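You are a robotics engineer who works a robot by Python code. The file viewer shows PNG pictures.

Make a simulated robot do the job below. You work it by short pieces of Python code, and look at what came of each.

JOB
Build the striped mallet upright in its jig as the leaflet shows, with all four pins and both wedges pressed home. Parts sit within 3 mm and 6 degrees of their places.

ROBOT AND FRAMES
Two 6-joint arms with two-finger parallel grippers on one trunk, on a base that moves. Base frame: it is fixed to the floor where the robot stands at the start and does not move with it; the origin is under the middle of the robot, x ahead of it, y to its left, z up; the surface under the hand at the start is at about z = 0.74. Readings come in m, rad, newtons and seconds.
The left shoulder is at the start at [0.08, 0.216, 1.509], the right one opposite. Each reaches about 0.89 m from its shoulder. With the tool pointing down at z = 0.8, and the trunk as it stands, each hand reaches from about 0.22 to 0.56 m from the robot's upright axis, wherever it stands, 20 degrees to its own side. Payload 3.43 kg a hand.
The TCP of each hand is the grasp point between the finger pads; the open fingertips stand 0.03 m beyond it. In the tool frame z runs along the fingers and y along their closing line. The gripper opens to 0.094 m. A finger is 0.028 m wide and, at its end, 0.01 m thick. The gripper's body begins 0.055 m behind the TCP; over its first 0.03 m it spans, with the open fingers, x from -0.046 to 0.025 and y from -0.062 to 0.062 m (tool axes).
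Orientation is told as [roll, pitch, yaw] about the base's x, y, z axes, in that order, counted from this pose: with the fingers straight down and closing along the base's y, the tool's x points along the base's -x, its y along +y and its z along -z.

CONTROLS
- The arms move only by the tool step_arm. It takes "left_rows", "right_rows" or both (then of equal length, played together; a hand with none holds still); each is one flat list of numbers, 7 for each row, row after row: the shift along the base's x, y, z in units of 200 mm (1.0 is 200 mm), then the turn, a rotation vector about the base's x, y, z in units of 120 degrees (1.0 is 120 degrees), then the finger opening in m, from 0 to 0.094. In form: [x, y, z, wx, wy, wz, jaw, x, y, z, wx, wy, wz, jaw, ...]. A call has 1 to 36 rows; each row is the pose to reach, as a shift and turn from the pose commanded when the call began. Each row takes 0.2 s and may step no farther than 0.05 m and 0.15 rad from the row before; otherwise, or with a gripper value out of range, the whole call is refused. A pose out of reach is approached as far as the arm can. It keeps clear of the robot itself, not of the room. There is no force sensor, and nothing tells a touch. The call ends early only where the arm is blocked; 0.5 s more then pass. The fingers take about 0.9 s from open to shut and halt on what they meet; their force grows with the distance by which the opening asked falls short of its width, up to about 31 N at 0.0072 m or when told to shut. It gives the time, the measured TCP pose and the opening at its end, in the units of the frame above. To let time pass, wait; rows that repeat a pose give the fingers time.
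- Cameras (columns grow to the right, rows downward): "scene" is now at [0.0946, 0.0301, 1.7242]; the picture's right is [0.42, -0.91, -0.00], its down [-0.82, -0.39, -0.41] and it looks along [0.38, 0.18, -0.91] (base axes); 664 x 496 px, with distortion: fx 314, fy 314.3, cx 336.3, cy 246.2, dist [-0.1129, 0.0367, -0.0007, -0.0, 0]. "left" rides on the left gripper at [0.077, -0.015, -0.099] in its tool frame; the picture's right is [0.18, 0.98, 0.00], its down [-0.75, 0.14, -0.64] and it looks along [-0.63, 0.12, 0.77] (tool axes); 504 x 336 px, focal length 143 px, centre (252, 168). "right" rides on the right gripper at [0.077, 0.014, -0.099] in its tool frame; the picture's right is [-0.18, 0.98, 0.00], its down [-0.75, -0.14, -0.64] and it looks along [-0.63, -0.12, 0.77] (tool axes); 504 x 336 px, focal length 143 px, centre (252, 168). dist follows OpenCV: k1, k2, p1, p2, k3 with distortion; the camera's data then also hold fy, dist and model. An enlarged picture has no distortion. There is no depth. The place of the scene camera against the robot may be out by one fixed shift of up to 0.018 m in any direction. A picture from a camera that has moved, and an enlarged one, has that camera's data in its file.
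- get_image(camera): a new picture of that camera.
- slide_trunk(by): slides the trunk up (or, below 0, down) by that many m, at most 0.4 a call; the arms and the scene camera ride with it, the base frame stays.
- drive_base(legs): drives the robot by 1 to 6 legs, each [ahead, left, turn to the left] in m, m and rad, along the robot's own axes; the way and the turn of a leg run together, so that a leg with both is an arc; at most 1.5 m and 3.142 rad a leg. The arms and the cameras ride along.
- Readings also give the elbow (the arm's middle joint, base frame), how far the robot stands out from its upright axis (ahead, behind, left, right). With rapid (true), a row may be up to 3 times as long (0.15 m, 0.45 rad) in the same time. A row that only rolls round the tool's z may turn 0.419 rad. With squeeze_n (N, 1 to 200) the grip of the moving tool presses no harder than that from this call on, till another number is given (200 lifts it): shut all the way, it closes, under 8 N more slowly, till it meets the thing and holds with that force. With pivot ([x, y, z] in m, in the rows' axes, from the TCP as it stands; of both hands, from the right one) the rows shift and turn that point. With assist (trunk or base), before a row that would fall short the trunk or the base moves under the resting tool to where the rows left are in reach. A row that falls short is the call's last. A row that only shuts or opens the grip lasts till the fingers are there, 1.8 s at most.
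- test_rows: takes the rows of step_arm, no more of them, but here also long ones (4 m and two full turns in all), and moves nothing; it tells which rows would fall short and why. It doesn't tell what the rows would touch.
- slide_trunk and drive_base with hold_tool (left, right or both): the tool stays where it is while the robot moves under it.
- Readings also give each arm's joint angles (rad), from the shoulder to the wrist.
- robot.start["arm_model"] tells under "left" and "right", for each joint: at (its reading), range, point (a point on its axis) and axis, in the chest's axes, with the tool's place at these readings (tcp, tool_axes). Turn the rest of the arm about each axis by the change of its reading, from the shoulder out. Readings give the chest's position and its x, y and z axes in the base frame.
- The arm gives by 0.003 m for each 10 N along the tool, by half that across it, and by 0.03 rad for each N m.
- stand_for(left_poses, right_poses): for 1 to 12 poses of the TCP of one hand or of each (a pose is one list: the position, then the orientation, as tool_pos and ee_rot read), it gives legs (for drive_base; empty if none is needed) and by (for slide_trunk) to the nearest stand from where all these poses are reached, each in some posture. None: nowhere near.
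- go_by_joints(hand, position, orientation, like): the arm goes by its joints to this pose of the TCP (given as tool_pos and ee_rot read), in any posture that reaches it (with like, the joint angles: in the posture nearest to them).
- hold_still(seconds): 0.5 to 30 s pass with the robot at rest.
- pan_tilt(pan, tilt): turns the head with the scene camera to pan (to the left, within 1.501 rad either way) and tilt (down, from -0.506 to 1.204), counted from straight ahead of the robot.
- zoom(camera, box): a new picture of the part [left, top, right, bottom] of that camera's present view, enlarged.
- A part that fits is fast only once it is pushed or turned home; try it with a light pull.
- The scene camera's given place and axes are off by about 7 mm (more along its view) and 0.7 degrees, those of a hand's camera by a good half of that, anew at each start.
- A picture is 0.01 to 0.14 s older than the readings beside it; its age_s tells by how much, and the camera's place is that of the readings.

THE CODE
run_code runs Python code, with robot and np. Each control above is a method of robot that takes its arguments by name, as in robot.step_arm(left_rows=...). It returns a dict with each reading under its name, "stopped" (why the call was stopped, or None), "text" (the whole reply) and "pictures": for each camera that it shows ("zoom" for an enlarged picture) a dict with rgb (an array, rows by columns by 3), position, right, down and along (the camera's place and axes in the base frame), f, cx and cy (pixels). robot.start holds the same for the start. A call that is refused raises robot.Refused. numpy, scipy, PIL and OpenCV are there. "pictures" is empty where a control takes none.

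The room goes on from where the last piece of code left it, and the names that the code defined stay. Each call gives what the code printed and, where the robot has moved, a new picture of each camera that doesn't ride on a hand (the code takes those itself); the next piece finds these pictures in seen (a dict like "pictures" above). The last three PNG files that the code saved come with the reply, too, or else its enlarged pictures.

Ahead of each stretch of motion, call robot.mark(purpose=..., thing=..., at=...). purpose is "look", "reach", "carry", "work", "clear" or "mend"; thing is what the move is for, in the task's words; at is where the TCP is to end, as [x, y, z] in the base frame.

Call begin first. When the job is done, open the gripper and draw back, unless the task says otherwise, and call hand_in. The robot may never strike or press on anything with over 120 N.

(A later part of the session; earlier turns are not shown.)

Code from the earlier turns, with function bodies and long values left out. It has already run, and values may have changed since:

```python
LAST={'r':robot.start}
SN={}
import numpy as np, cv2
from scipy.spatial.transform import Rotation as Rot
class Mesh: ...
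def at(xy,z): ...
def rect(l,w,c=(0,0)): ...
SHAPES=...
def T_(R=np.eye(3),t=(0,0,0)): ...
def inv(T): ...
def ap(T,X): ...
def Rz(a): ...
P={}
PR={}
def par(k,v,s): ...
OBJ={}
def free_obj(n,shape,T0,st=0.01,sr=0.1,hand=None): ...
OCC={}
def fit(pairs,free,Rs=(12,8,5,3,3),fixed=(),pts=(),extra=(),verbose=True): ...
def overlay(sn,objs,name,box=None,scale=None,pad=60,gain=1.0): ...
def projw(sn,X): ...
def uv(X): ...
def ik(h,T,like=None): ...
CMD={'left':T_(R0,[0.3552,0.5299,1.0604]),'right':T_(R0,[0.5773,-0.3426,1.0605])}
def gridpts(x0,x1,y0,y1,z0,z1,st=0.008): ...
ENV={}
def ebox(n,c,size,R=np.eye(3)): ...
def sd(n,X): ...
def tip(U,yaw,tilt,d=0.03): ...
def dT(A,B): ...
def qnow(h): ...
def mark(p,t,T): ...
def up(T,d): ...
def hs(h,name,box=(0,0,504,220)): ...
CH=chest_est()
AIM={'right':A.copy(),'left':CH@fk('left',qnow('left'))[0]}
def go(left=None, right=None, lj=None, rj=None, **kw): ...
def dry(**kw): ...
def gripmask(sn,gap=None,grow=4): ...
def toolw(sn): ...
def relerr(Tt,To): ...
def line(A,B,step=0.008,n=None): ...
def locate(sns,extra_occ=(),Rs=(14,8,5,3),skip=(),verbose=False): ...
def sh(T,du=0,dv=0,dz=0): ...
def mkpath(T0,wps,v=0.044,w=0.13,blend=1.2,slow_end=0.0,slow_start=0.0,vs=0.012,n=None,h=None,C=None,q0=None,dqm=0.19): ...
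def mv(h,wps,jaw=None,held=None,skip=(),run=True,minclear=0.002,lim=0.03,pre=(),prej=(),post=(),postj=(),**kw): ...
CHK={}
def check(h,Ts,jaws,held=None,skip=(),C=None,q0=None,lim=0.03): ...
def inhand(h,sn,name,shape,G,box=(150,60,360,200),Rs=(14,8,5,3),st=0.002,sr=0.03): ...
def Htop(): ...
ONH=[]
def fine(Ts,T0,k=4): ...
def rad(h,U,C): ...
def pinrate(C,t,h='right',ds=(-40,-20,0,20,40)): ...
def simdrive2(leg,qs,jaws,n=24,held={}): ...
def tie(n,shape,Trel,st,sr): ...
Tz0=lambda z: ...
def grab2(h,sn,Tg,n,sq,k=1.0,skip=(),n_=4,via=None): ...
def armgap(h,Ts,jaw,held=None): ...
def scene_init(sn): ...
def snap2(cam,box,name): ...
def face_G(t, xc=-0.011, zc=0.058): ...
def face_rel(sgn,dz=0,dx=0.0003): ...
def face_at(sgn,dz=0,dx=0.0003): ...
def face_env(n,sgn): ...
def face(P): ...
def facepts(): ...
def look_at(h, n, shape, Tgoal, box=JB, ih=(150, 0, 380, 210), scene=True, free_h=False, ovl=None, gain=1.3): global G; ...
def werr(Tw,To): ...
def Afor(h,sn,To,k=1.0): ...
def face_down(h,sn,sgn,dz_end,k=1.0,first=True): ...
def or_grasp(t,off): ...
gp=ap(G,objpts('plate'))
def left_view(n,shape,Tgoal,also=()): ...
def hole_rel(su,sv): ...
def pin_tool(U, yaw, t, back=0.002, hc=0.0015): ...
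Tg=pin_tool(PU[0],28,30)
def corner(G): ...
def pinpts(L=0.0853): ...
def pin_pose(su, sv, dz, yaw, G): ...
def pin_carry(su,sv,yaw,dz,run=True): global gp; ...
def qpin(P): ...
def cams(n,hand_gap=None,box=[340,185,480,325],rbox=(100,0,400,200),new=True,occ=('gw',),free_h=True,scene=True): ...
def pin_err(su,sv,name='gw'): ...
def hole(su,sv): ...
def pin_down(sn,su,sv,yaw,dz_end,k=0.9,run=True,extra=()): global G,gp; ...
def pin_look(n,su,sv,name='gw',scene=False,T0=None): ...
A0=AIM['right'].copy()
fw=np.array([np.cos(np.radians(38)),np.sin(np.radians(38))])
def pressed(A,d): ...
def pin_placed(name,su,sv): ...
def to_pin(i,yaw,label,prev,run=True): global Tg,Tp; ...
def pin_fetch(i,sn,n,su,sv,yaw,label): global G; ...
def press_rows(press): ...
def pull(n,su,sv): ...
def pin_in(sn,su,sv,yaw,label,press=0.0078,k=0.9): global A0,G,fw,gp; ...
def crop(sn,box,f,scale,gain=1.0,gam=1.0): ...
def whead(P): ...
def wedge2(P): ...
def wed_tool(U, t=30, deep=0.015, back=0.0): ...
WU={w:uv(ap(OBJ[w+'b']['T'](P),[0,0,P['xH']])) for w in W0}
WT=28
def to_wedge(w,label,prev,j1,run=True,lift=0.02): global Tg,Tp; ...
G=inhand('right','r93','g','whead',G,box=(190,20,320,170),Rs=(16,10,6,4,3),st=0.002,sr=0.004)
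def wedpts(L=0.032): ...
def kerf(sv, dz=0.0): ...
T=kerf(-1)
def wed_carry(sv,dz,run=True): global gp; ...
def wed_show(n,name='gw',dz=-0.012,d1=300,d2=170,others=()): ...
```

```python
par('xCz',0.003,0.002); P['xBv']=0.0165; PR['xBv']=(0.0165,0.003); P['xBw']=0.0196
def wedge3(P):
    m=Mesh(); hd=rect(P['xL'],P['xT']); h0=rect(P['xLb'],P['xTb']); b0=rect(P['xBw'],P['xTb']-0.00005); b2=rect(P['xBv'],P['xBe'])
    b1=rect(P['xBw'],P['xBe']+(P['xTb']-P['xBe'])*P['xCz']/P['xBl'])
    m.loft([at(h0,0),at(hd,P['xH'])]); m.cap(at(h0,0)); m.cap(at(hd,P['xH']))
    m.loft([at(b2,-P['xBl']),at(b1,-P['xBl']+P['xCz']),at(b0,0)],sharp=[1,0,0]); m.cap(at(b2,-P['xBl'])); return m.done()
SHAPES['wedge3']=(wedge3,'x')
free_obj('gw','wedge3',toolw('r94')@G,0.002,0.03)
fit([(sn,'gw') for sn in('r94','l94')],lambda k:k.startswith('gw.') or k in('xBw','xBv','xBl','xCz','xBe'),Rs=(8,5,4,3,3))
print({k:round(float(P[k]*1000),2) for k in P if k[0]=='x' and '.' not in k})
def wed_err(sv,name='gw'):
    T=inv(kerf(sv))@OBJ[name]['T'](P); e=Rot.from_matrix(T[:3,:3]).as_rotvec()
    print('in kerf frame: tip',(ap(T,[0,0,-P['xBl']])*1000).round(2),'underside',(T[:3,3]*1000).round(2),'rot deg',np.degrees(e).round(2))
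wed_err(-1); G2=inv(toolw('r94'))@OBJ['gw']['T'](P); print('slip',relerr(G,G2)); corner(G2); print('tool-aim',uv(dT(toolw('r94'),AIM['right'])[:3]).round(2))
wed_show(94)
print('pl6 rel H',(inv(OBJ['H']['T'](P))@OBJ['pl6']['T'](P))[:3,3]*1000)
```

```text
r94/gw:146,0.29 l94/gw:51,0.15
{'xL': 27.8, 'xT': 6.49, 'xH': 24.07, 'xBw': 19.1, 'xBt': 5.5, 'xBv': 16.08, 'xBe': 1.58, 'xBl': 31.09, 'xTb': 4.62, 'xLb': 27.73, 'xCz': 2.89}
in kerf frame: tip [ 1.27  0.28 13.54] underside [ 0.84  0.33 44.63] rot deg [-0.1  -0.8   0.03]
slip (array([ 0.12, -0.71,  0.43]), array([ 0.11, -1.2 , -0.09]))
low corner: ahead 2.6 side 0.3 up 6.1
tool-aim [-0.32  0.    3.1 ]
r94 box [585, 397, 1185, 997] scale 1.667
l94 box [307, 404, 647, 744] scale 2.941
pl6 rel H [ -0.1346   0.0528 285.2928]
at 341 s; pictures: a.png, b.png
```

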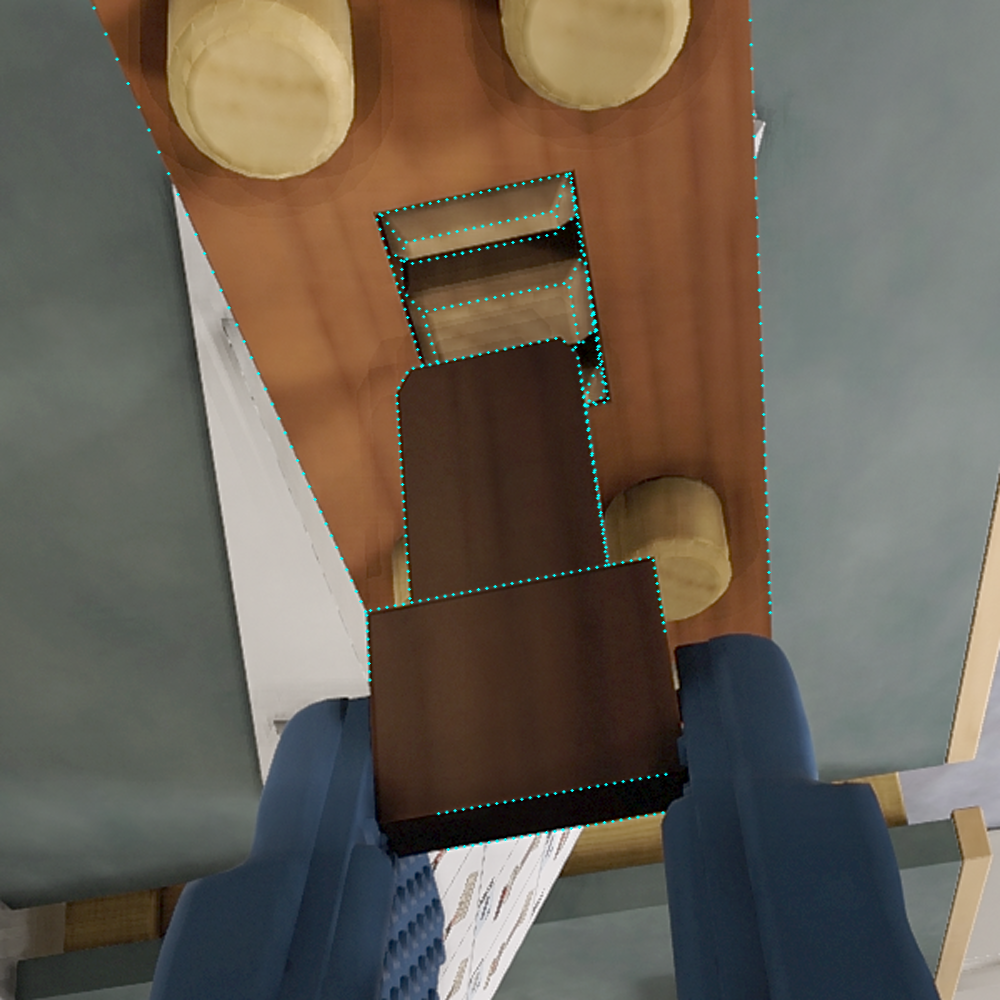

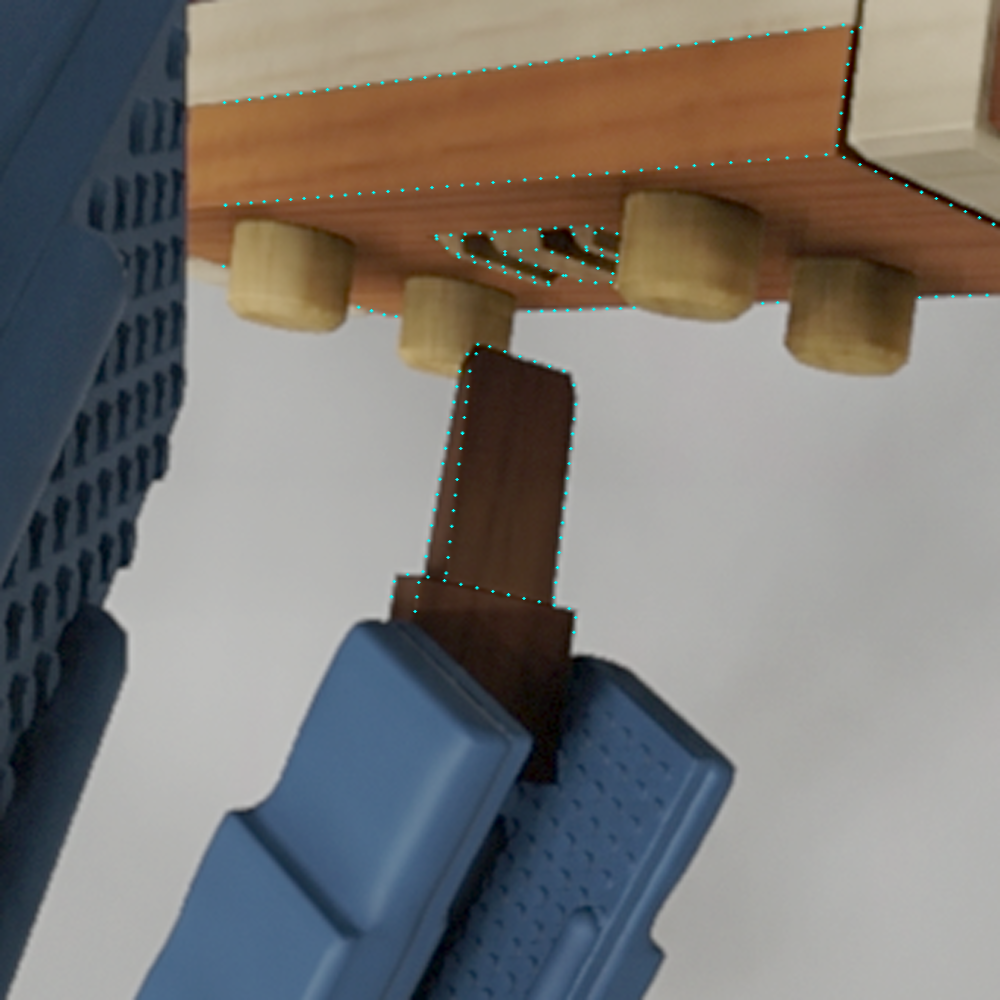

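```python
def wed_in(sn,sv,label,press=0.0085,k=0.9,seat=0.0006):
    global G,gp,A0,fw
    G=inv(toolw(sn))@OBJ['gw']['T'](P); gp=ap(G,wedpts(0.031)); L=P['xBl']
    Af=lambda dz:Afor('right',sn,kerf(sv,dz),k)
    Ts=line(AIM['right'],Af(L+0.0055),n=2); Ts+=line(Ts[-1],Af(L-0.006),0.004)
    Ts+=mkpath(Ts[-1],[Af(0.009)],v=0.007,slow_end=0.004,vs=0.004,h='right')
    A0=Af(seat); fw=np.array([0.0,1.0]); Pr=[sh(A0,0,0,0.0055)]+press_rows(press)
    ok=check('right',Ts+[A0],[0.027]*99,gp,[('held','head'),('held','tenon')]) and dry(right=Ts+Pr)
    assert ok and CHK['min']>-0.0005; r=go(right=Ts)
    assert not r['stopped'] and abs(dT(CMD['right'],AIM['right'])[2])<6.5,'resists early'
    mark('work',label,A0); go(right=Pr)
def wed_look(n,sv,name='gw',scene=False,T0=None,others=()):
    r,l='r%d'%n,'l%d'%n
    free_obj(name,'whead',CMD['right']@G if T0 is None else T0,[0.002,0.002,0.004],0.02)
    sns=cams(n,scene=scene,occ=(name,))
    if T0 is None: free_obj(name,'whead',toolw(r)@G,[0.001,0.001,0.002],0.02)
    fit([(sn,name) for sn in sns],lambda k:k.startswith(name+'.'),Rs=(12,8,5,3,3)); wed_err(sv,name)
    print('tool-aim',uv(dT(toolw(r),AIM['right'])[:3]).round(2),'slip',relerr(G,inv(toolw(r))@OBJ[name]['T'](P)))
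    wed_show(n,name,0.004,200,110,others)
wed_in('r94',-1,'first wedge')
wed_look(95,-1)
```

```text
right 11 rows; margin 0.12 j5 @0 dq 0.02 Dmax 0.423 qend [-0.27  0.05  2.03  0.41 -1.78 -0.79] | fing-tenon:4@10 fing-head:4@10 fing-P1:12@10 fing-P2:12@10 fing-P4:16@10 fing-P3:16@10 held-P4:19@9
every row is in reach
right t 342.9 end - aim [-0.4  0.6  2.  -3.9  2.2  4.1] gap 0.027
right t 344.5 end - aim [ 0.2 -0.2 12.1  5.9 -9.2  3.4] gap 0.0268
rms r95 1.11 l95 0.80 top [ 433.1   66.  1053.1]
r95/gw:75,0.66 l95/gw:11,1.02
in kerf frame: tip [ -0.26  -2.46 -29.44] underside [-0.19 -1.07  1.62] rot deg [-2.56  0.14  0.22]
tool-aim [-0.29 -1.17 12.1 ] slip (array([-0.37, -1.17,  0.07]), array([-2.76,  0.91,  0.1 ]))
r95 box [695, 572, 1095, 972] scale 2.500
l95 box [378, 394, 598, 614] scale 4.545
at 345 s; pictures: scene, a.png, b.png
```

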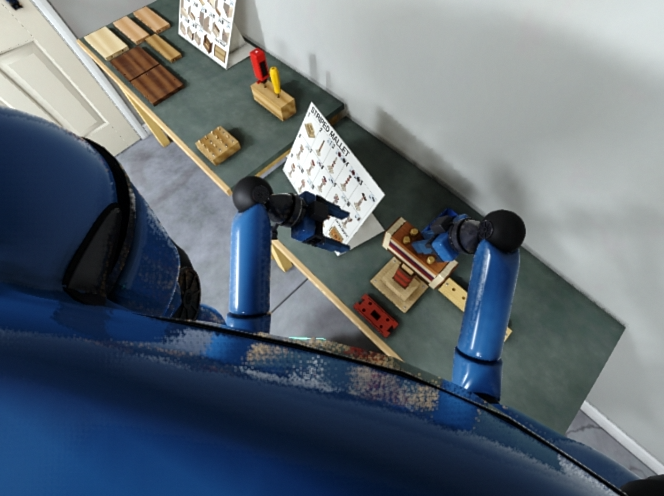

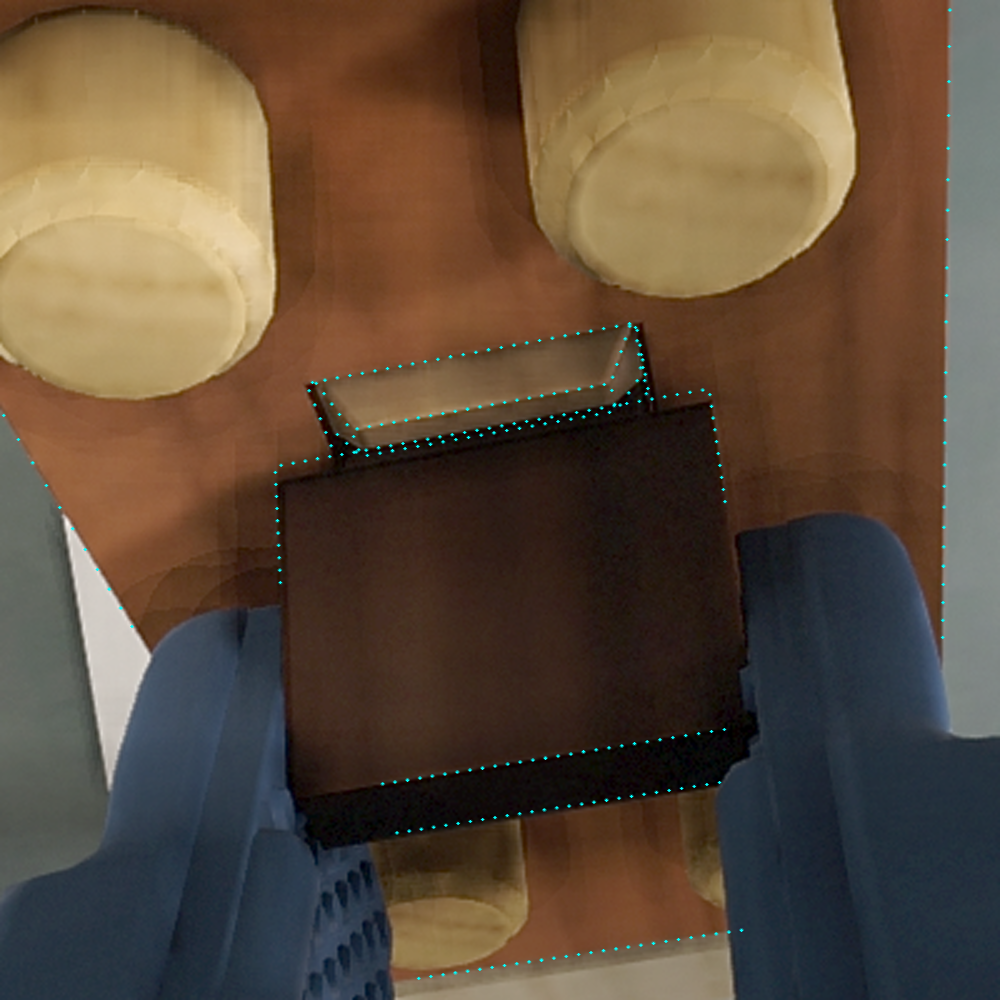

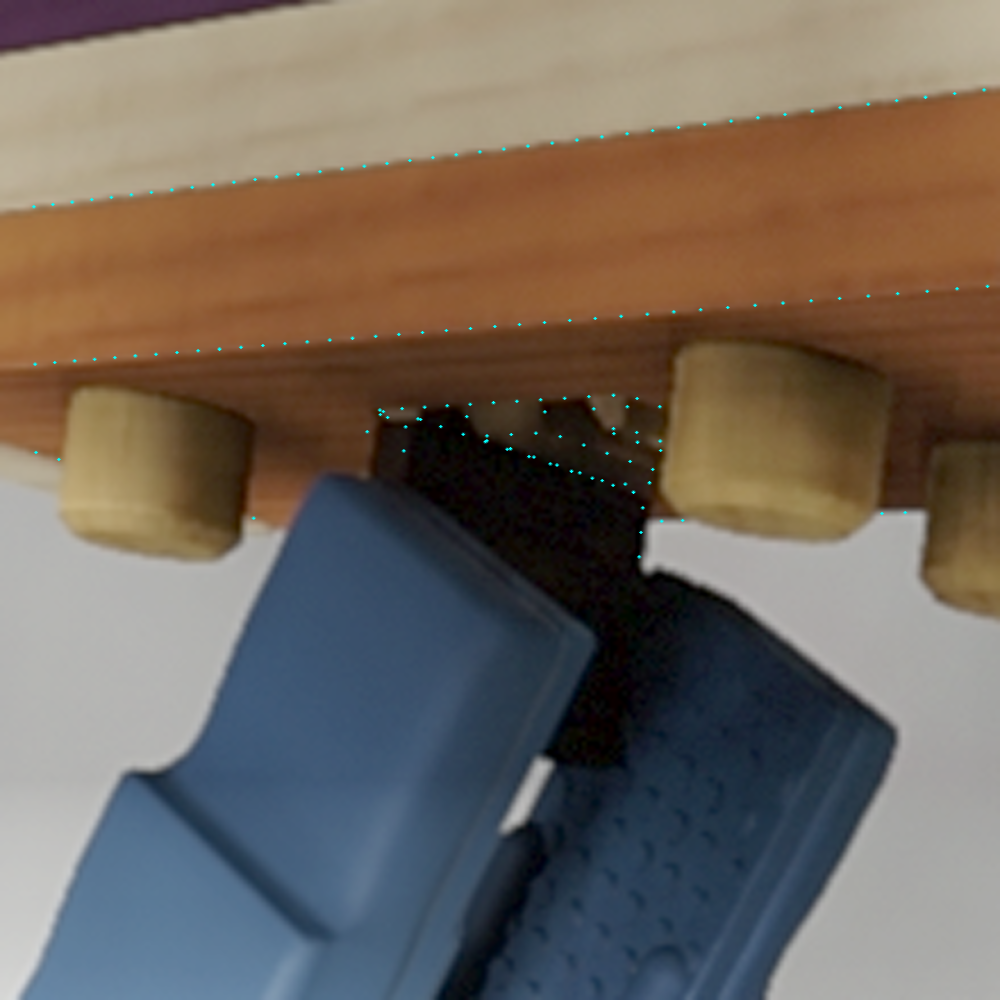

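```python
def wed_fit(sns,sv,z0,name='gw',Rs=(3,3,2)):
    free_obj(name,'whead',kerf(sv,z0),[0.0005,0.0003,0.003],[0.008,0.01,0.01])
    fit([(sn,name) for sn in sns],lambda k:k.startswith(name+'.'),Rs=Rs); wed_err(sv,name)
for z0 in(0.001,0.002,0.003): wed_fit(['r95','l95'],-1,z0)
print('slip',relerr(G,inv(toolw('r95'))@OBJ['gw']['T'](P)))
T=inv(kerf(-1))@toolw('r95')@G; print('by the tool',T[:3,3]*1000)
wed_show(95,'gw',0.004,170,90)
c=projw('l95',kerf(-1)[:3,3]).ravel().astype(int); crop('l95',[c[0]-70,c[1]-40,c[0]+70,c[1]+100],'c.png',7,3.0,0.6)
```

```text
r95/gw:19,0.49 l95/gw:9,0.40
in kerf frame: tip [  0.    -0.12 -30.09] underside [-0.1  -0.13  1.  ] rot deg [ 0.03 -0.2  -0.07]
r95/gw:69,0.13 l95/gw:11,0.76
in kerf frame: tip [ -0.02   0.15 -29.28] underside [-0.12  0.01  1.81] rot deg [ 0.27 -0.2   0.07]
r95/gw:33,0.23 l95/gw:5,0.27
in kerf frame: tip [  0.01  -0.16 -28.51] underside [-0.11 -0.18  2.58] rot deg [ 0.03 -0.22 -0.01]
slip (array([-0.27, -0.27,  1.02]), array([-0.17,  0.55, -0.15]))
by the tool [0.1764 0.1    1.5615]
r95 box [725, 610, 1065, 950] scale 2.941
l95 box [399, 417, 579, 597] scale 5.556
at 345 s; pictures: a.png, b.png, c.png
```

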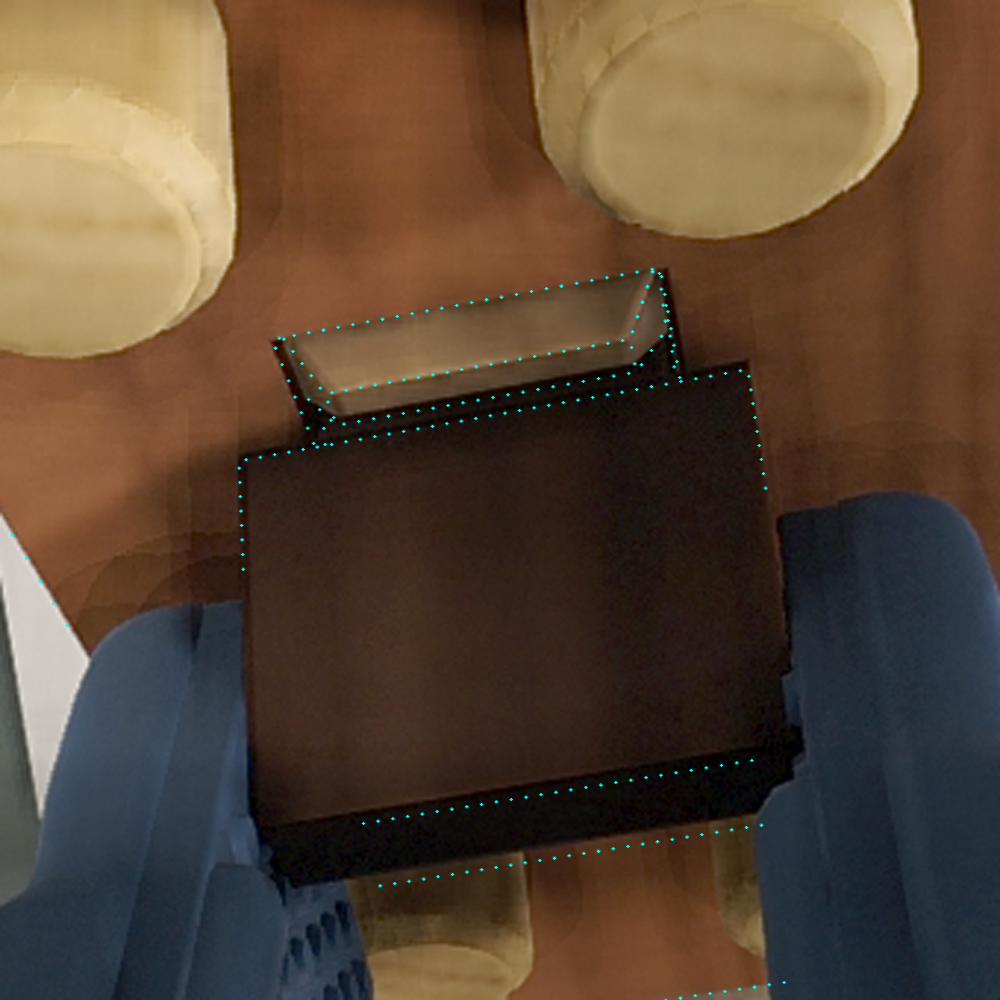

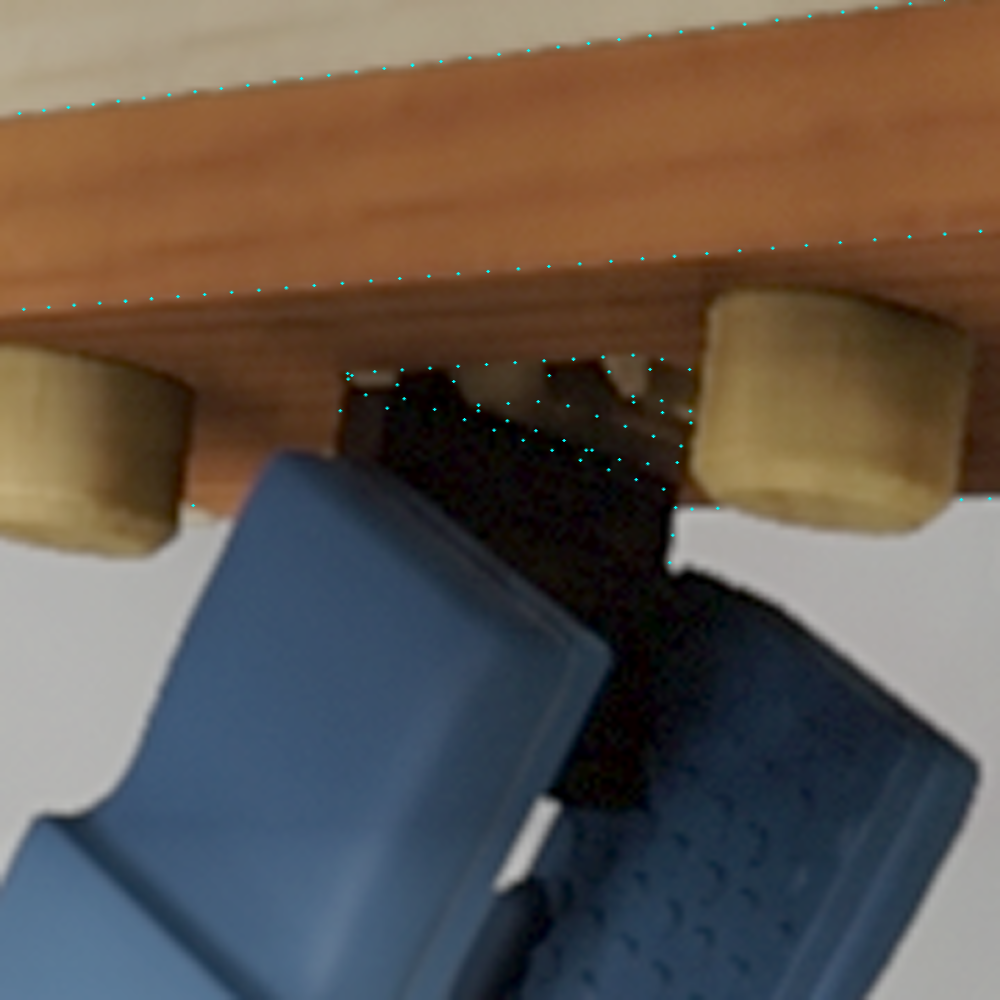

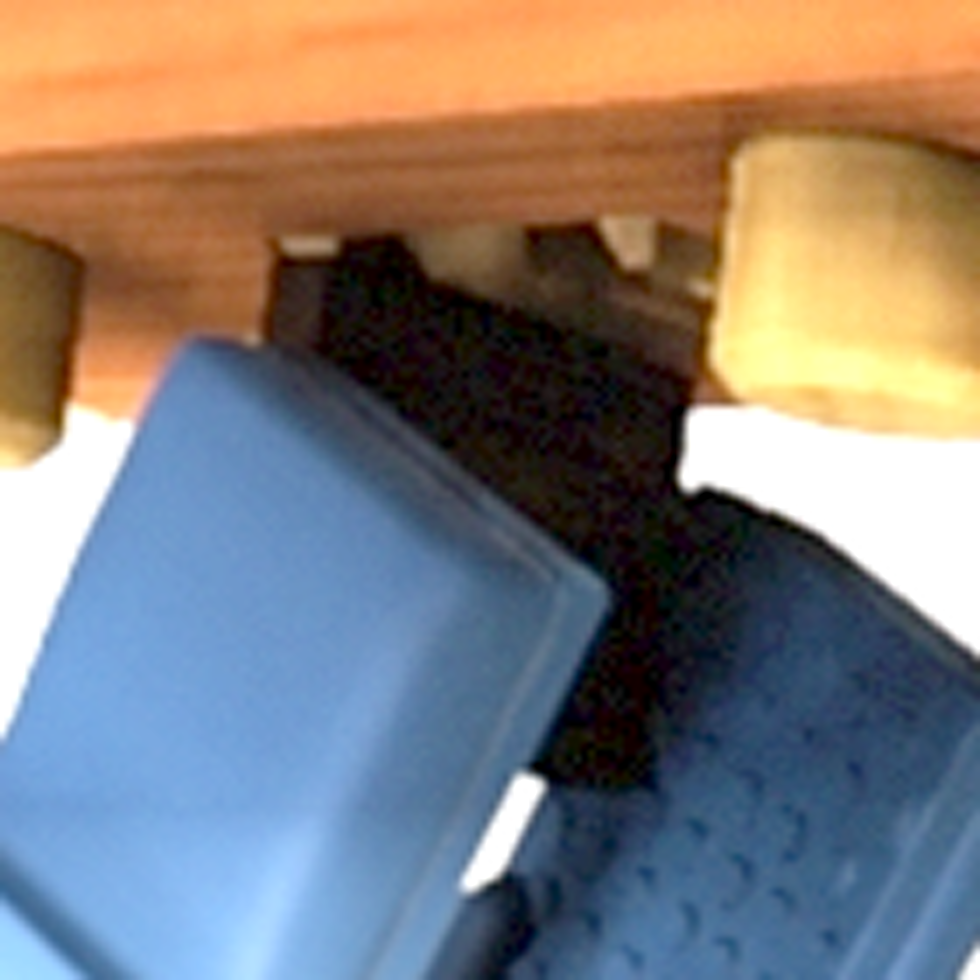

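```python
go(right=[pressed(A0,0.0105),pressed(A0,0.012)])
free_obj('gw','whead',kerf(-1,0.0018),0.001,0.01); cams(96,scene=False)
for z0 in(0.0,0.0007,0.0013,0.002): wed_fit(['r96','l96'],-1,z0)
T=inv(kerf(-1))@toolw('r96')@G; print('by the tool',T[:3,3]*1000,'tool-aim',uv(dT(toolw('r96'),AIM['right'])[:3]).round(2))
wed_show(96,'gw',0.004,170,90)
```

```text
right t 345.2 end - aim [-0.   0.  13.8  8.9 -9.   4.9] gap 0.0273
rms r96 1.07 l96 0.80 top [ 433.1   66.3 1053.2]
r96/gw:20,0.33 l96/gw:6,0.37
in kerf frame: tip [ -0.4   -0.12 -31.06] underside [-0.27 -0.12  0.03] rot deg [-0.01  0.24  0.11]
r96/gw:21,0.42 l96/gw:7,0.43
in kerf frame: tip [ -0.2    0.   -30.35] underside [-0.23  0.02  0.75] rot deg [-0.02 -0.06  0.22]
r96/gw:18,0.24 l96/gw:7,1.06
in kerf frame: tip [ -0.15   0.07 -30.13] underside [-0.21  0.06  0.96] rot deg [ 0.01 -0.11  0.1 ]
r96/gw:58,0.15 l96/gw:8,0.89
in kerf frame: tip [ -0.17   0.19 -29.02] underside [-0.21  0.15  2.07] rot deg [ 0.08 -0.08  0.01]
by the tool [ 0.1379  1.2409 -0.3521] tool-aim [-0.38 -0.5  13.8 ]
r96 box [726, 614, 1066, 954] scale 2.941
l96 box [402, 414, 582, 594] scale 5.556
at 345 s; pictures: scene, a.png, b.png
```

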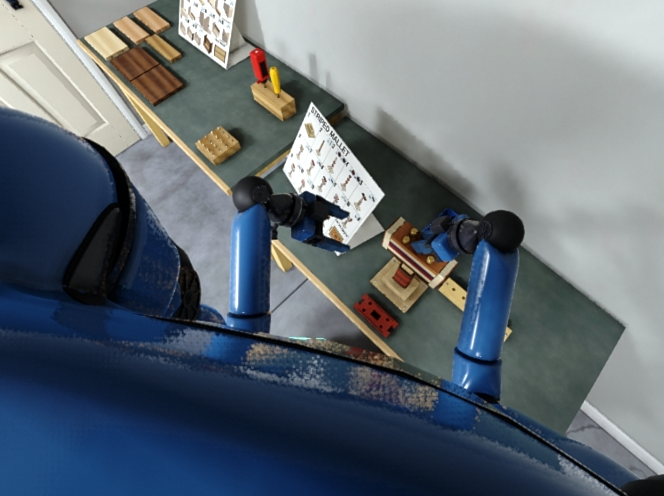

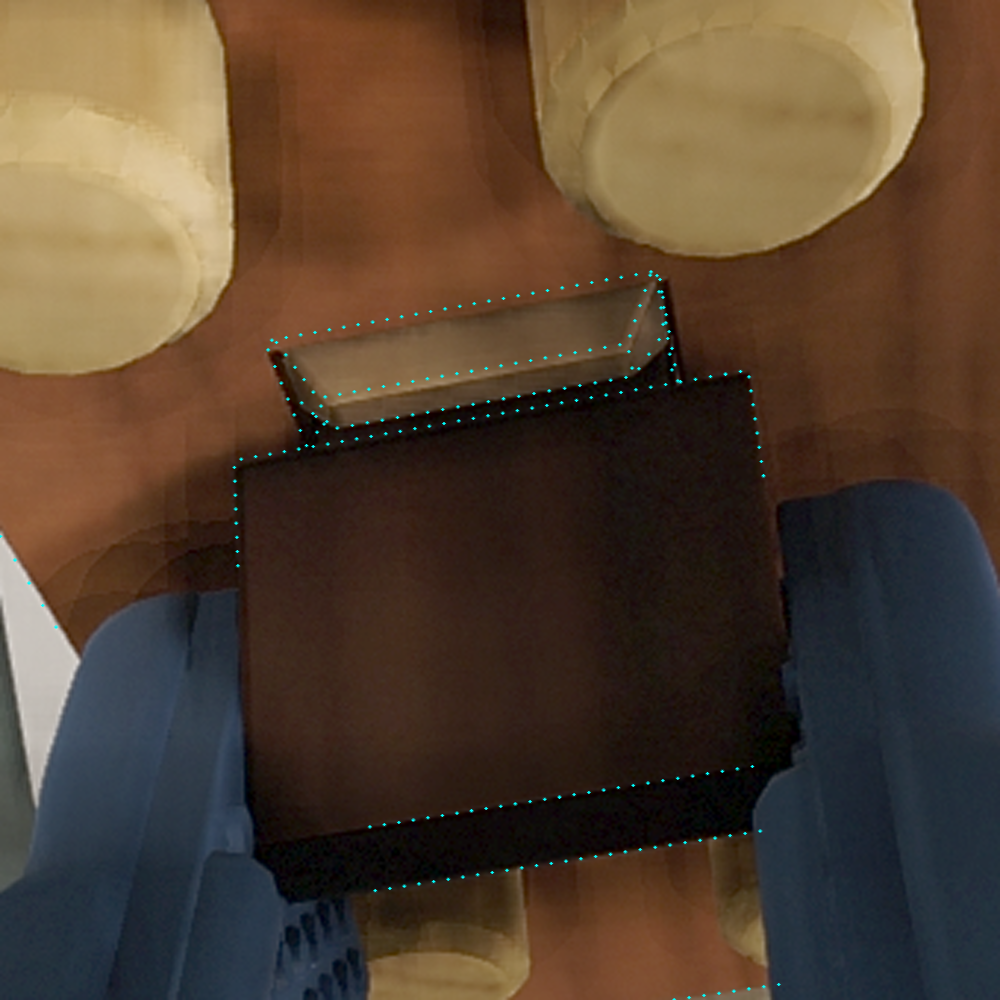

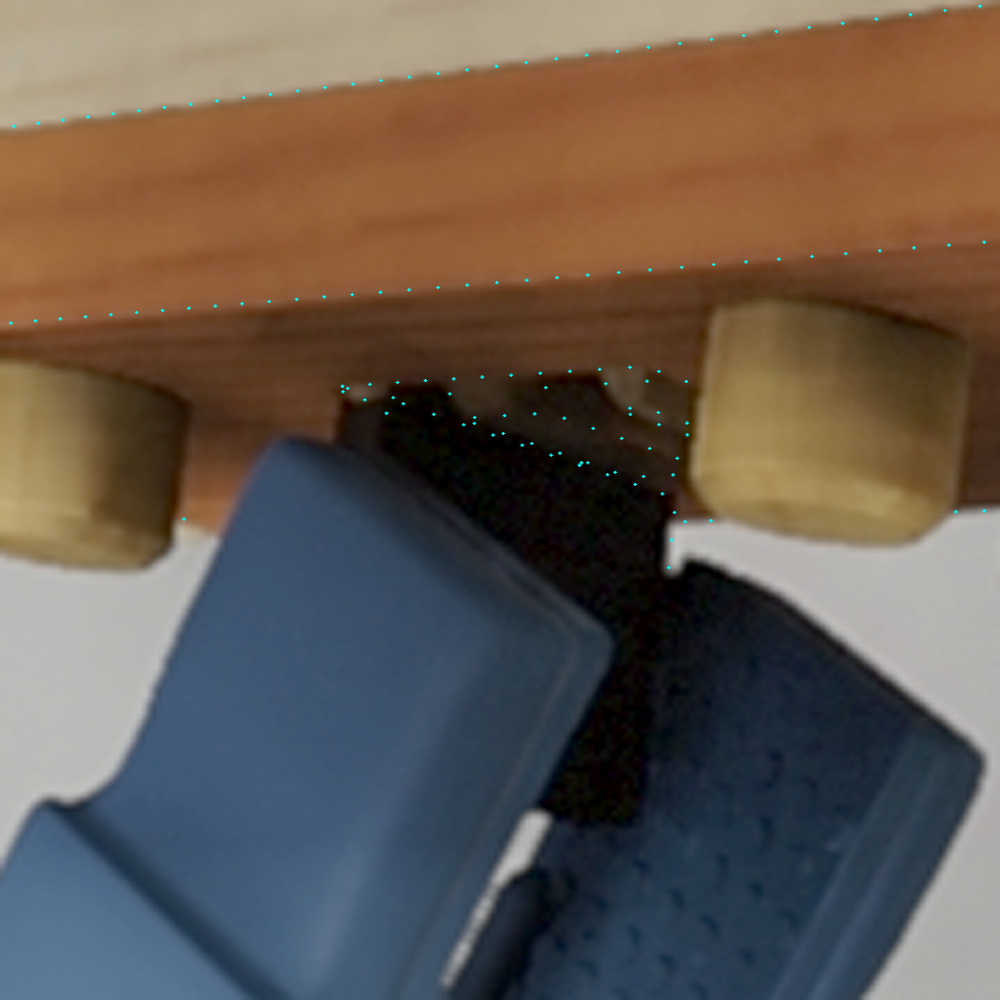

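```python
def local_fit(sns,objs,Rs=(6,4,3,3)):
    fit([(sn,o) for sn in sns for o in objs],lambda k:k.split('.')[0] in sns,Rs=Rs,verbose=False)
for n in(73,74,75):
    sns=['r%d'%n,'l%d'%n]
    for sn in sns: OCC[sn]=['H','pl6','gw']
    local_fit(sns,['pl6','pl5','pl4','H','fL','fR'])
    for z0 in(0.0,0.002):
        free_obj('gw','qpin',hole(-1,1)@Tz0(z0),[0.0005,0.0005,0.004],0.005)
        fit([(sn,'gw') for sn in sns],lambda k:k.startswith('gw.'),Rs=(10,6,4,3)); pin_err(-1,1)
    print(n,'tool',(uv(toolw(sns[0])[:3,3])*1000).round(1), {k:v for k,v in SN[sns[0]].items() if k in('t','time','gap')})
print(SN['r73'].keys())
```

```text
r73/gw:62,0.82 l73/gw:47,0.95
tip [  0.61  -0.25 -78.8 ] head [ 0.52 -0.3   0.46] axis of holes [0.43 0.07]
r73/gw:51,1.18 l73/gw:48,1.18
tip [  0.34  -0.47 -77.26] head [-0.15 -0.05  2.  ] axis of holes [0.43 0.07]
73 tool [ 411.5  100.  1091.6] {}
r74/gw:56,0.83 l74/gw:50,0.67
tip [  0.03   0.12 -79.57] head [-0.37  0.48 -0.31] axis of holes [0.43 0.07]
r74/gw:48,0.69 l74/gw:34,1.02
tip [ -0.77   0.6  -77.45] head [-0.15  0.25  1.81] axis of holes [0.43 0.07]
74 tool [ 412.9  100.1 1086.3] {}
r75/gw:80,0.37 l75/gw:54,0.57
tip [  0.22  -0.17 -79.12] head [0.05 0.04 0.14] axis of holes [0.43 0.07]
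r75/gw:53,1.13 l75/gw:56,1.19
tip [  0.16  -0.12 -78.12] head [0.09 0.11 1.14] axis of holes [0.43 0.07]
75 tool [ 413.    99.4 1091.3] {}
dict_keys(['position', 'right', 'down', 'along', 'rgb', 'f', 'cx', 'cy', 'cam', 'read', 'tool', 'chest', 'jaw', 'T', 'mask', 'sm'])
at 345 s; pictures: none, as the robot has not moved
```

```python
sns=['r73','l73']
for z0 in(0.003,0.004,0.005,0.006):
    free_obj('gw','qpin',hole(-1,1)@Tz0(z0),[0.0005,0.0005,0.004],0.005)
    fit([(sn,'gw') for sn in sns],lambda k:k.startswith('gw.'),Rs=(10,6,4,3)); pin_err(-1,1)
print(uv(SN['r73']['tool'][:3,3]) if np.ndim(SN['r73']['tool'])==2 else SN['r73']['tool'])
c=projw('l73',hole(-1,1)[:3,3]).ravel().astype(int); crop('l73',[c[0]-80,c[1]-60,c[0]+80,c[1]+100],'a.png',5,1.7)
c=projw('l74',hole(-1,1)[:3,3]).ravel().astype(int); crop('l74',[c[0]-80,c[1]-60,c[0]+80,c[1]+100],'b.png',5,1.7)
```

```text
r73/gw:60,0.41 l73/gw:48,1.20
tip [ -0.92  -0.67 -74.83] head [-1.09  0.71  4.42] axis of holes [0.43 0.07]
r73/gw:63,0.28 l73/gw:46,1.08
tip [ -0.85   0.14 -74.86] head [-1.07  0.86  4.4 ] axis of holes [0.43 0.07]
r73/gw:63,0.36 l73/gw:44,1.33
tip [ -0.87  -0.26 -74.83] head [-1.09  0.78  4.43] axis of holes [0.43 0.07]
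r73/gw:45,1.24 l73/gw:41,0.63
tip [ -1.34  -0.39 -73.76] head [-0.28 -0.07  5.5 ] axis of holes [0.43 0.07]
{'left': array([[-0.5949,  0.4454,  0.6691,  0.2153],
       [ 0.3   ,  0.8953, -0.3292,  0.3102],
       [-0.7457,  0.0049, -0.6662,  1.1094],
       [ 0.    ,  0.    ,  0.    ,  1.    ]]), 'right': array([[-0.4907, -0.8263,  0.2763,  0.3581],
       [-0.7149,  0.5631,  0.4144,  0.2256],
       [-0.4981,  0.0058, -0.8671,  1.0913],
       [ 0.    ,  0.    ,  0.    ,  1.    ]])}
at 345 s; pictures: a.png, b.png
```

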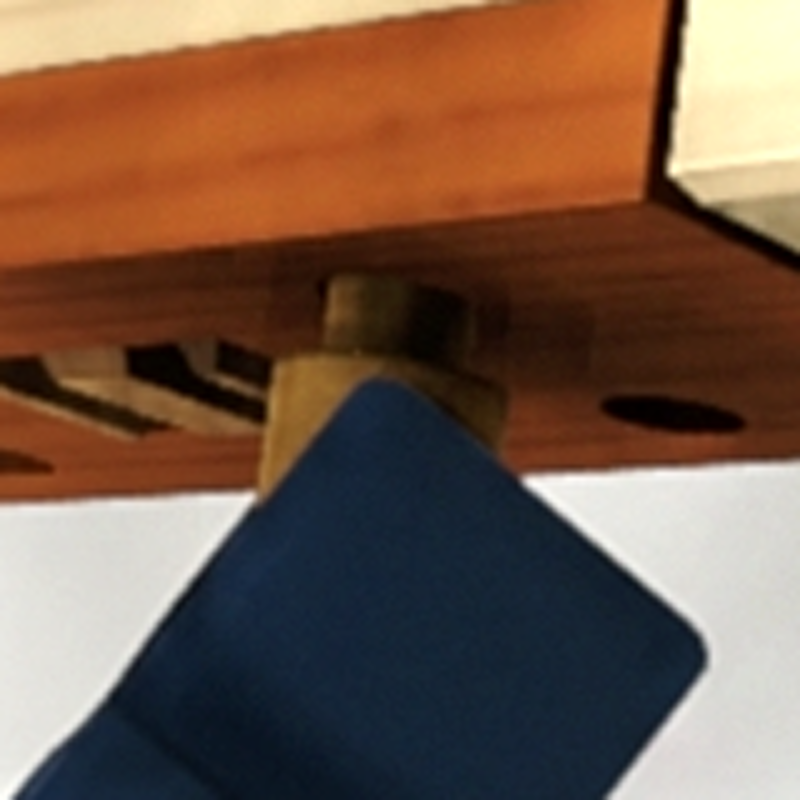

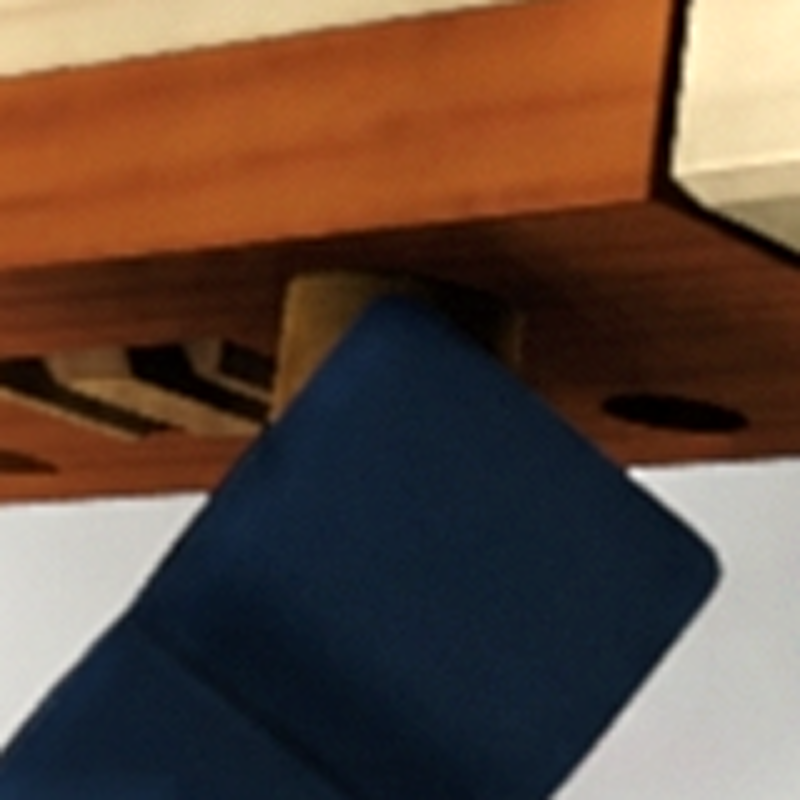

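```python
def wed_pull(n,sv,d0=0.002,others=()):
    go(right=[pressed(A0,0.006),pressed(A0,d0)])
    Au=AIM['right'].copy()
    go(right=[sh(Au,0,0,d) for d in(0.0005,0.002,0.005,0.0075)],squeeze_n=4)
    free_obj('gw','whead',kerf(sv,0.0018),0.001,0.01); cams(n,scene=False); r,l='r%d'%n,'l%d'%n
    for z0 in(0.001,0.003,0.002): wed_fit([r,l],sv,z0)
    T=inv(kerf(sv))@toolw(r)@G; print('by the tool',T[:3,3]*1000,'tool-aim',uv(dT(toolw(r),AIM['right'])[:3]).round(2))
    wed_show(n,'gw',0.006,190,100,others)
wed_pull(97,-1)
```

```text
right t 346.0 end - aim [ 0.6  1.2  4.2  5.4 -5.2  4.6] gap 0.0267
right t 347.4 end - aim [-0.5  1.8  1.   0.9  4.5  3. ] gap 0.0281
rms r97 1.06 l97 0.81 top [ 433.4   66.2 1053.1]
r97/gw:22,0.12 l97/gw:12,0.23
in kerf frame: tip [ -0.27  -0.01 -30.2 ] underside [-0.22 -0.02  0.9 ] rot deg [ 0.01  0.1  -0.08]
r97/gw:37,0.12 l97/gw:6,0.13
in kerf frame: tip [ -0.19  -0.03 -28.15] underside [-0.21 -0.06  2.95] rot deg [ 0.05 -0.03  0.02]
r97/gw:67,0.09 l97/gw:12,0.51
in kerf frame: tip [ -0.17   0.05 -29.01] underside [-0.21  0.05  2.09] rot deg [-0.01 -0.07  0.06]
by the tool [-0.1199  1.1475  3.8529] tool-aim [0.29 1.49 0.5 ]
r97 box [703, 583, 1083, 963] scale 2.632
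l97 box [384, 410, 584, 610] scale 5.000
at 347 s; pictures: scene, a.png, b.png
```

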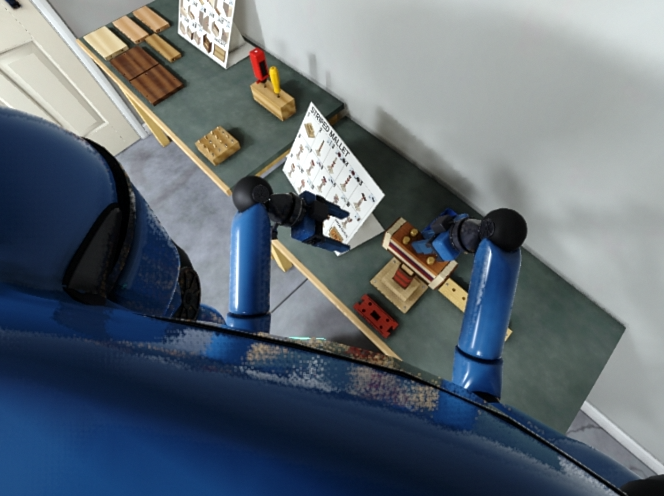

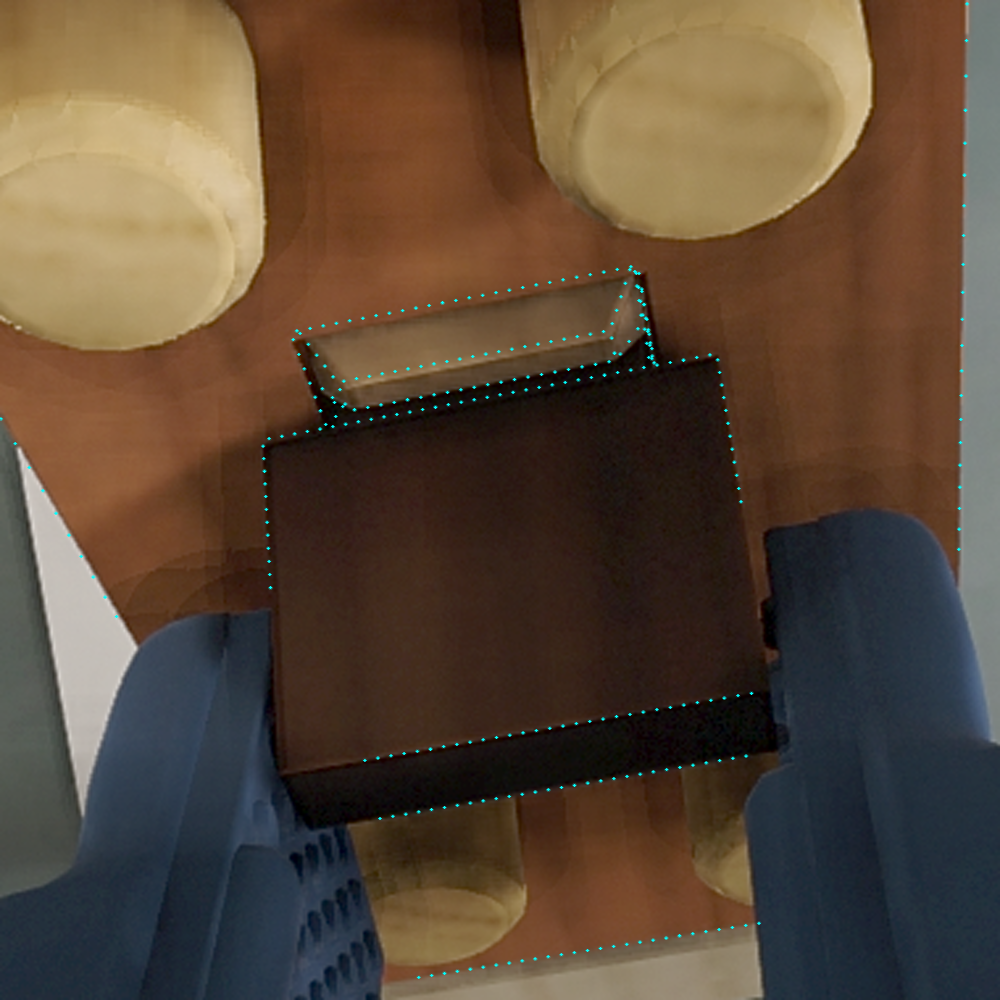

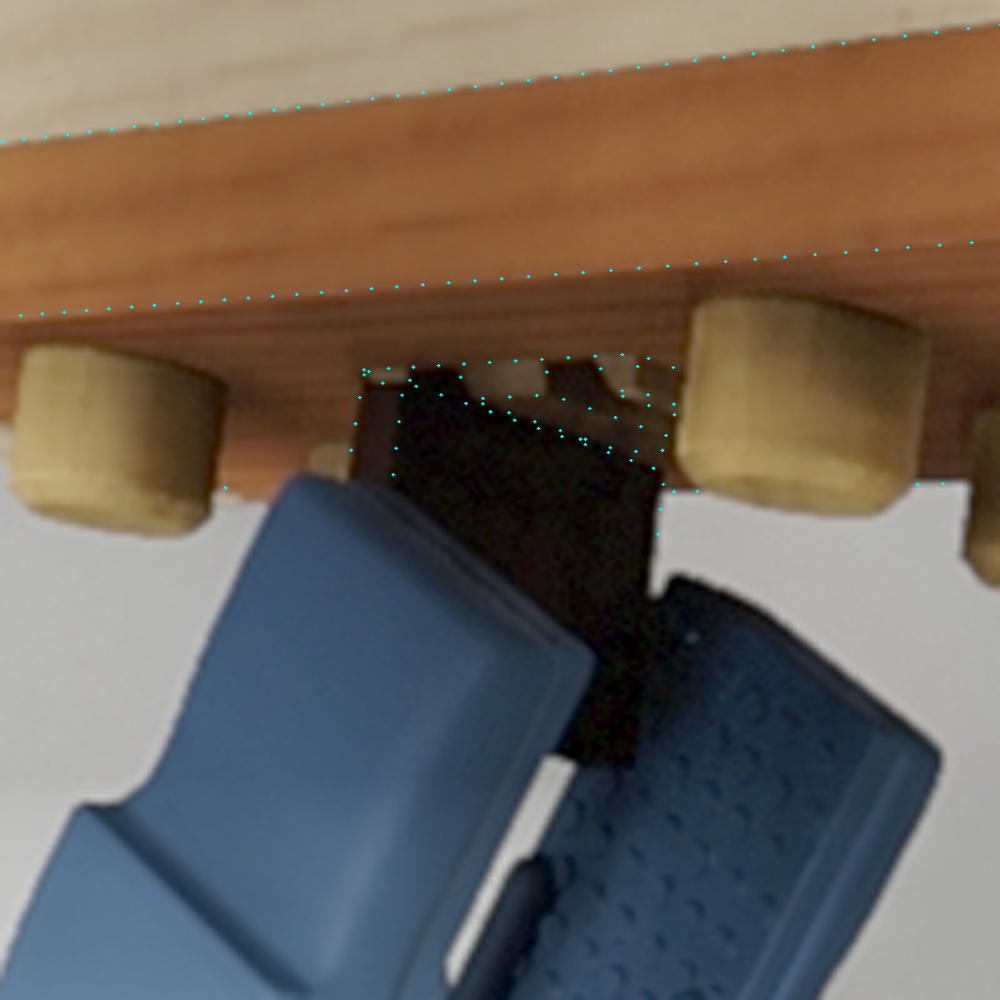

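```python
def wed_placed(name,sv):
    H=OBJ['H']['T'](P); tie(name,'whead',inv(H)@kerf(sv,0.0019),[0.0004,0.0004,0.001],[0.008,0.008,0.008]); T=kerf(sv,0.0019); ebox(name,ap(T,[0,0,0.012]),[0.028,0.0065,0.0242],T[:3,:3])
wed_placed('W1',-1)
def leave_head(wps_end,j1,jend,lift=0.028):
    A=AIM['right']; b1=sh(A,0.0,-0.001,lift); q1=ik('right',inv(CH)@b1,qnow('right'))[0]
    R1=mkpath(b1,wps_end,h='right',q0=q1,slow_end=0.012)
    js=list(np.interp(np.arange(len(R1)),[0,2,max(3,len(R1)-4)],[j1,j1,jend]))
    ok=check('right',fine(R1,b1,3),[jend]*200,q0=q1,lim=0.05) and CHK['min']>0.008
    print(len(R1),[ (uv(T[:3,3]+T[:3,2]*0.03)*1000).round().astype(int).tolist() for T in R1]); return b1,R1,js,ok
Tg=wed_tool(WU['wed0'],WT,0.0145); Tp=up(Tg,0.030)
b1,R1,js,ok=leave_head([tip([0.50,0.04,1.10],90,33),tip([0.545,-0.08,1.03],90,33),tip([0.536,WU['wed0'][1]+0.02,0.93],90,29),sh(Tp,0,0,0.03),Tp],0.044,0.044); print(ok)
Ts,j_=mv('right',[b1],pre=[AIM['right']],prej=[0.044],run=False)
```

```text
right 42 rows; margin 0.13 j5 @0 dq 0.05 Dmax 0.613 qend [ 0.58  0.15  1.14  0.48 -1.42 -1.9 ] | fing-W1:12@1 fing-wed0:18@41 fing-P4:23@7 fing-fR:27@10 fing-head:27@10 fing-P3:29@4 fing-tenon:36@2
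14 [[444, 67, 1096], [468, 55, 1098], [498, 30, 1091], [516, -2, 1075], [529, -36, 1056], [539, -70, 1035], [543, -104, 1011], [541, -137, 986], [539, -170, 961], [536, -198, 930], [534, -213, 892], [533, -216, 854], [532, -217, 832], [532, -217, 823]]
True
right 4 rows; margin 0.13 j5 @3 dq 0.04 Dmax 0.420 qend [-0.27  0.09  2.1   0.42 -1.88 -0.74] | fing-W1:7@1 fing-head:9@0 fing-tenon:14@0 fing-P2:15@0 fing-P1:15@0 fing-P4:20@0 fing-P3:21@0
every row is in reach
at 347 s; pictures: scene
```

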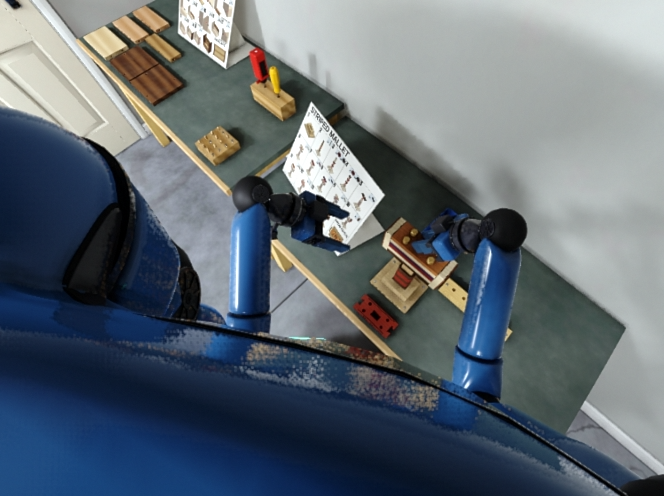

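```python
mark('clear','first wedge',b1)
go(right=[AIM['right']],rj=[0.044])
mv('right',[b1],minclear=0.002)
mark('reach','second wedge',Tg); assert dry(right=R1); go(right=R1,rj=js)
hs('right','r98',box=(0,0,504,220)); locate(['r98'])
overlay('r98',['wed0','rack'],'a.png',box=[1100,200,2100,1100],scale=1.1,gain=1.4)
print('tool-aim',uv(dT(toolw('r98'),AIM['right'])[:3]).round(2),dT(toolw('r98'),AIM['right'])[3:])
hs('left','l98',box=(150,60,350,210)); gripmask('l98'); OCC['l98']=['H','leaf']+ONH
local_fit(['l98'],['H']+ONH,Rs=(8,5,3,3))
c=projw('l98',ap(kerf(-1),[0,0,0.008])).ravel().astype(int); overlay('l98',['W1','pl6'],'b.png',box=[c[0]-130,c[1]-100,c[0]+130,c[1]+100],scale=4,gain=1.7)
```

```text
right t 348.2 end - aim [-0.5  1.5  1.8  0.7  4.5  2.6] gap 0.0439
right 3 rows; margin 0.13 j5 @2 dq 0.04 Dmax 0.416 qend [-0.27  0.09  2.1   0.42 -1.88 -0.74] | fing-W1:7@0 fing-head:17@0 fing-tenon:18@0 fing-P2:21@0 fing-P1:21@0 fing-P4:23@0 fing-P3:24@0
every row is in reach
right t 349.2 end - aim [ 0.2  0.5 -0.   0.6  4.4  2.8] gap 0.0439
every row is in reach
right t 352.4 end - aim [-1.4  1.1  1.5 -2.3  1.4  4. ] gap 0.0439
r98 jit [ 0.4176 -0.1335 -0.8823 -0.0124 -0.489   0.2332] n 731
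r98 box [1100, 200, 2100, 1100] scale 1.100
tool-aim [-1.26  0.95  1.8 ] [-2.4  1.3  3.1]
l98 box [352, 410, 612, 610] scale 4.000
at 352 s; pictures: scene, a.png, b.png
```

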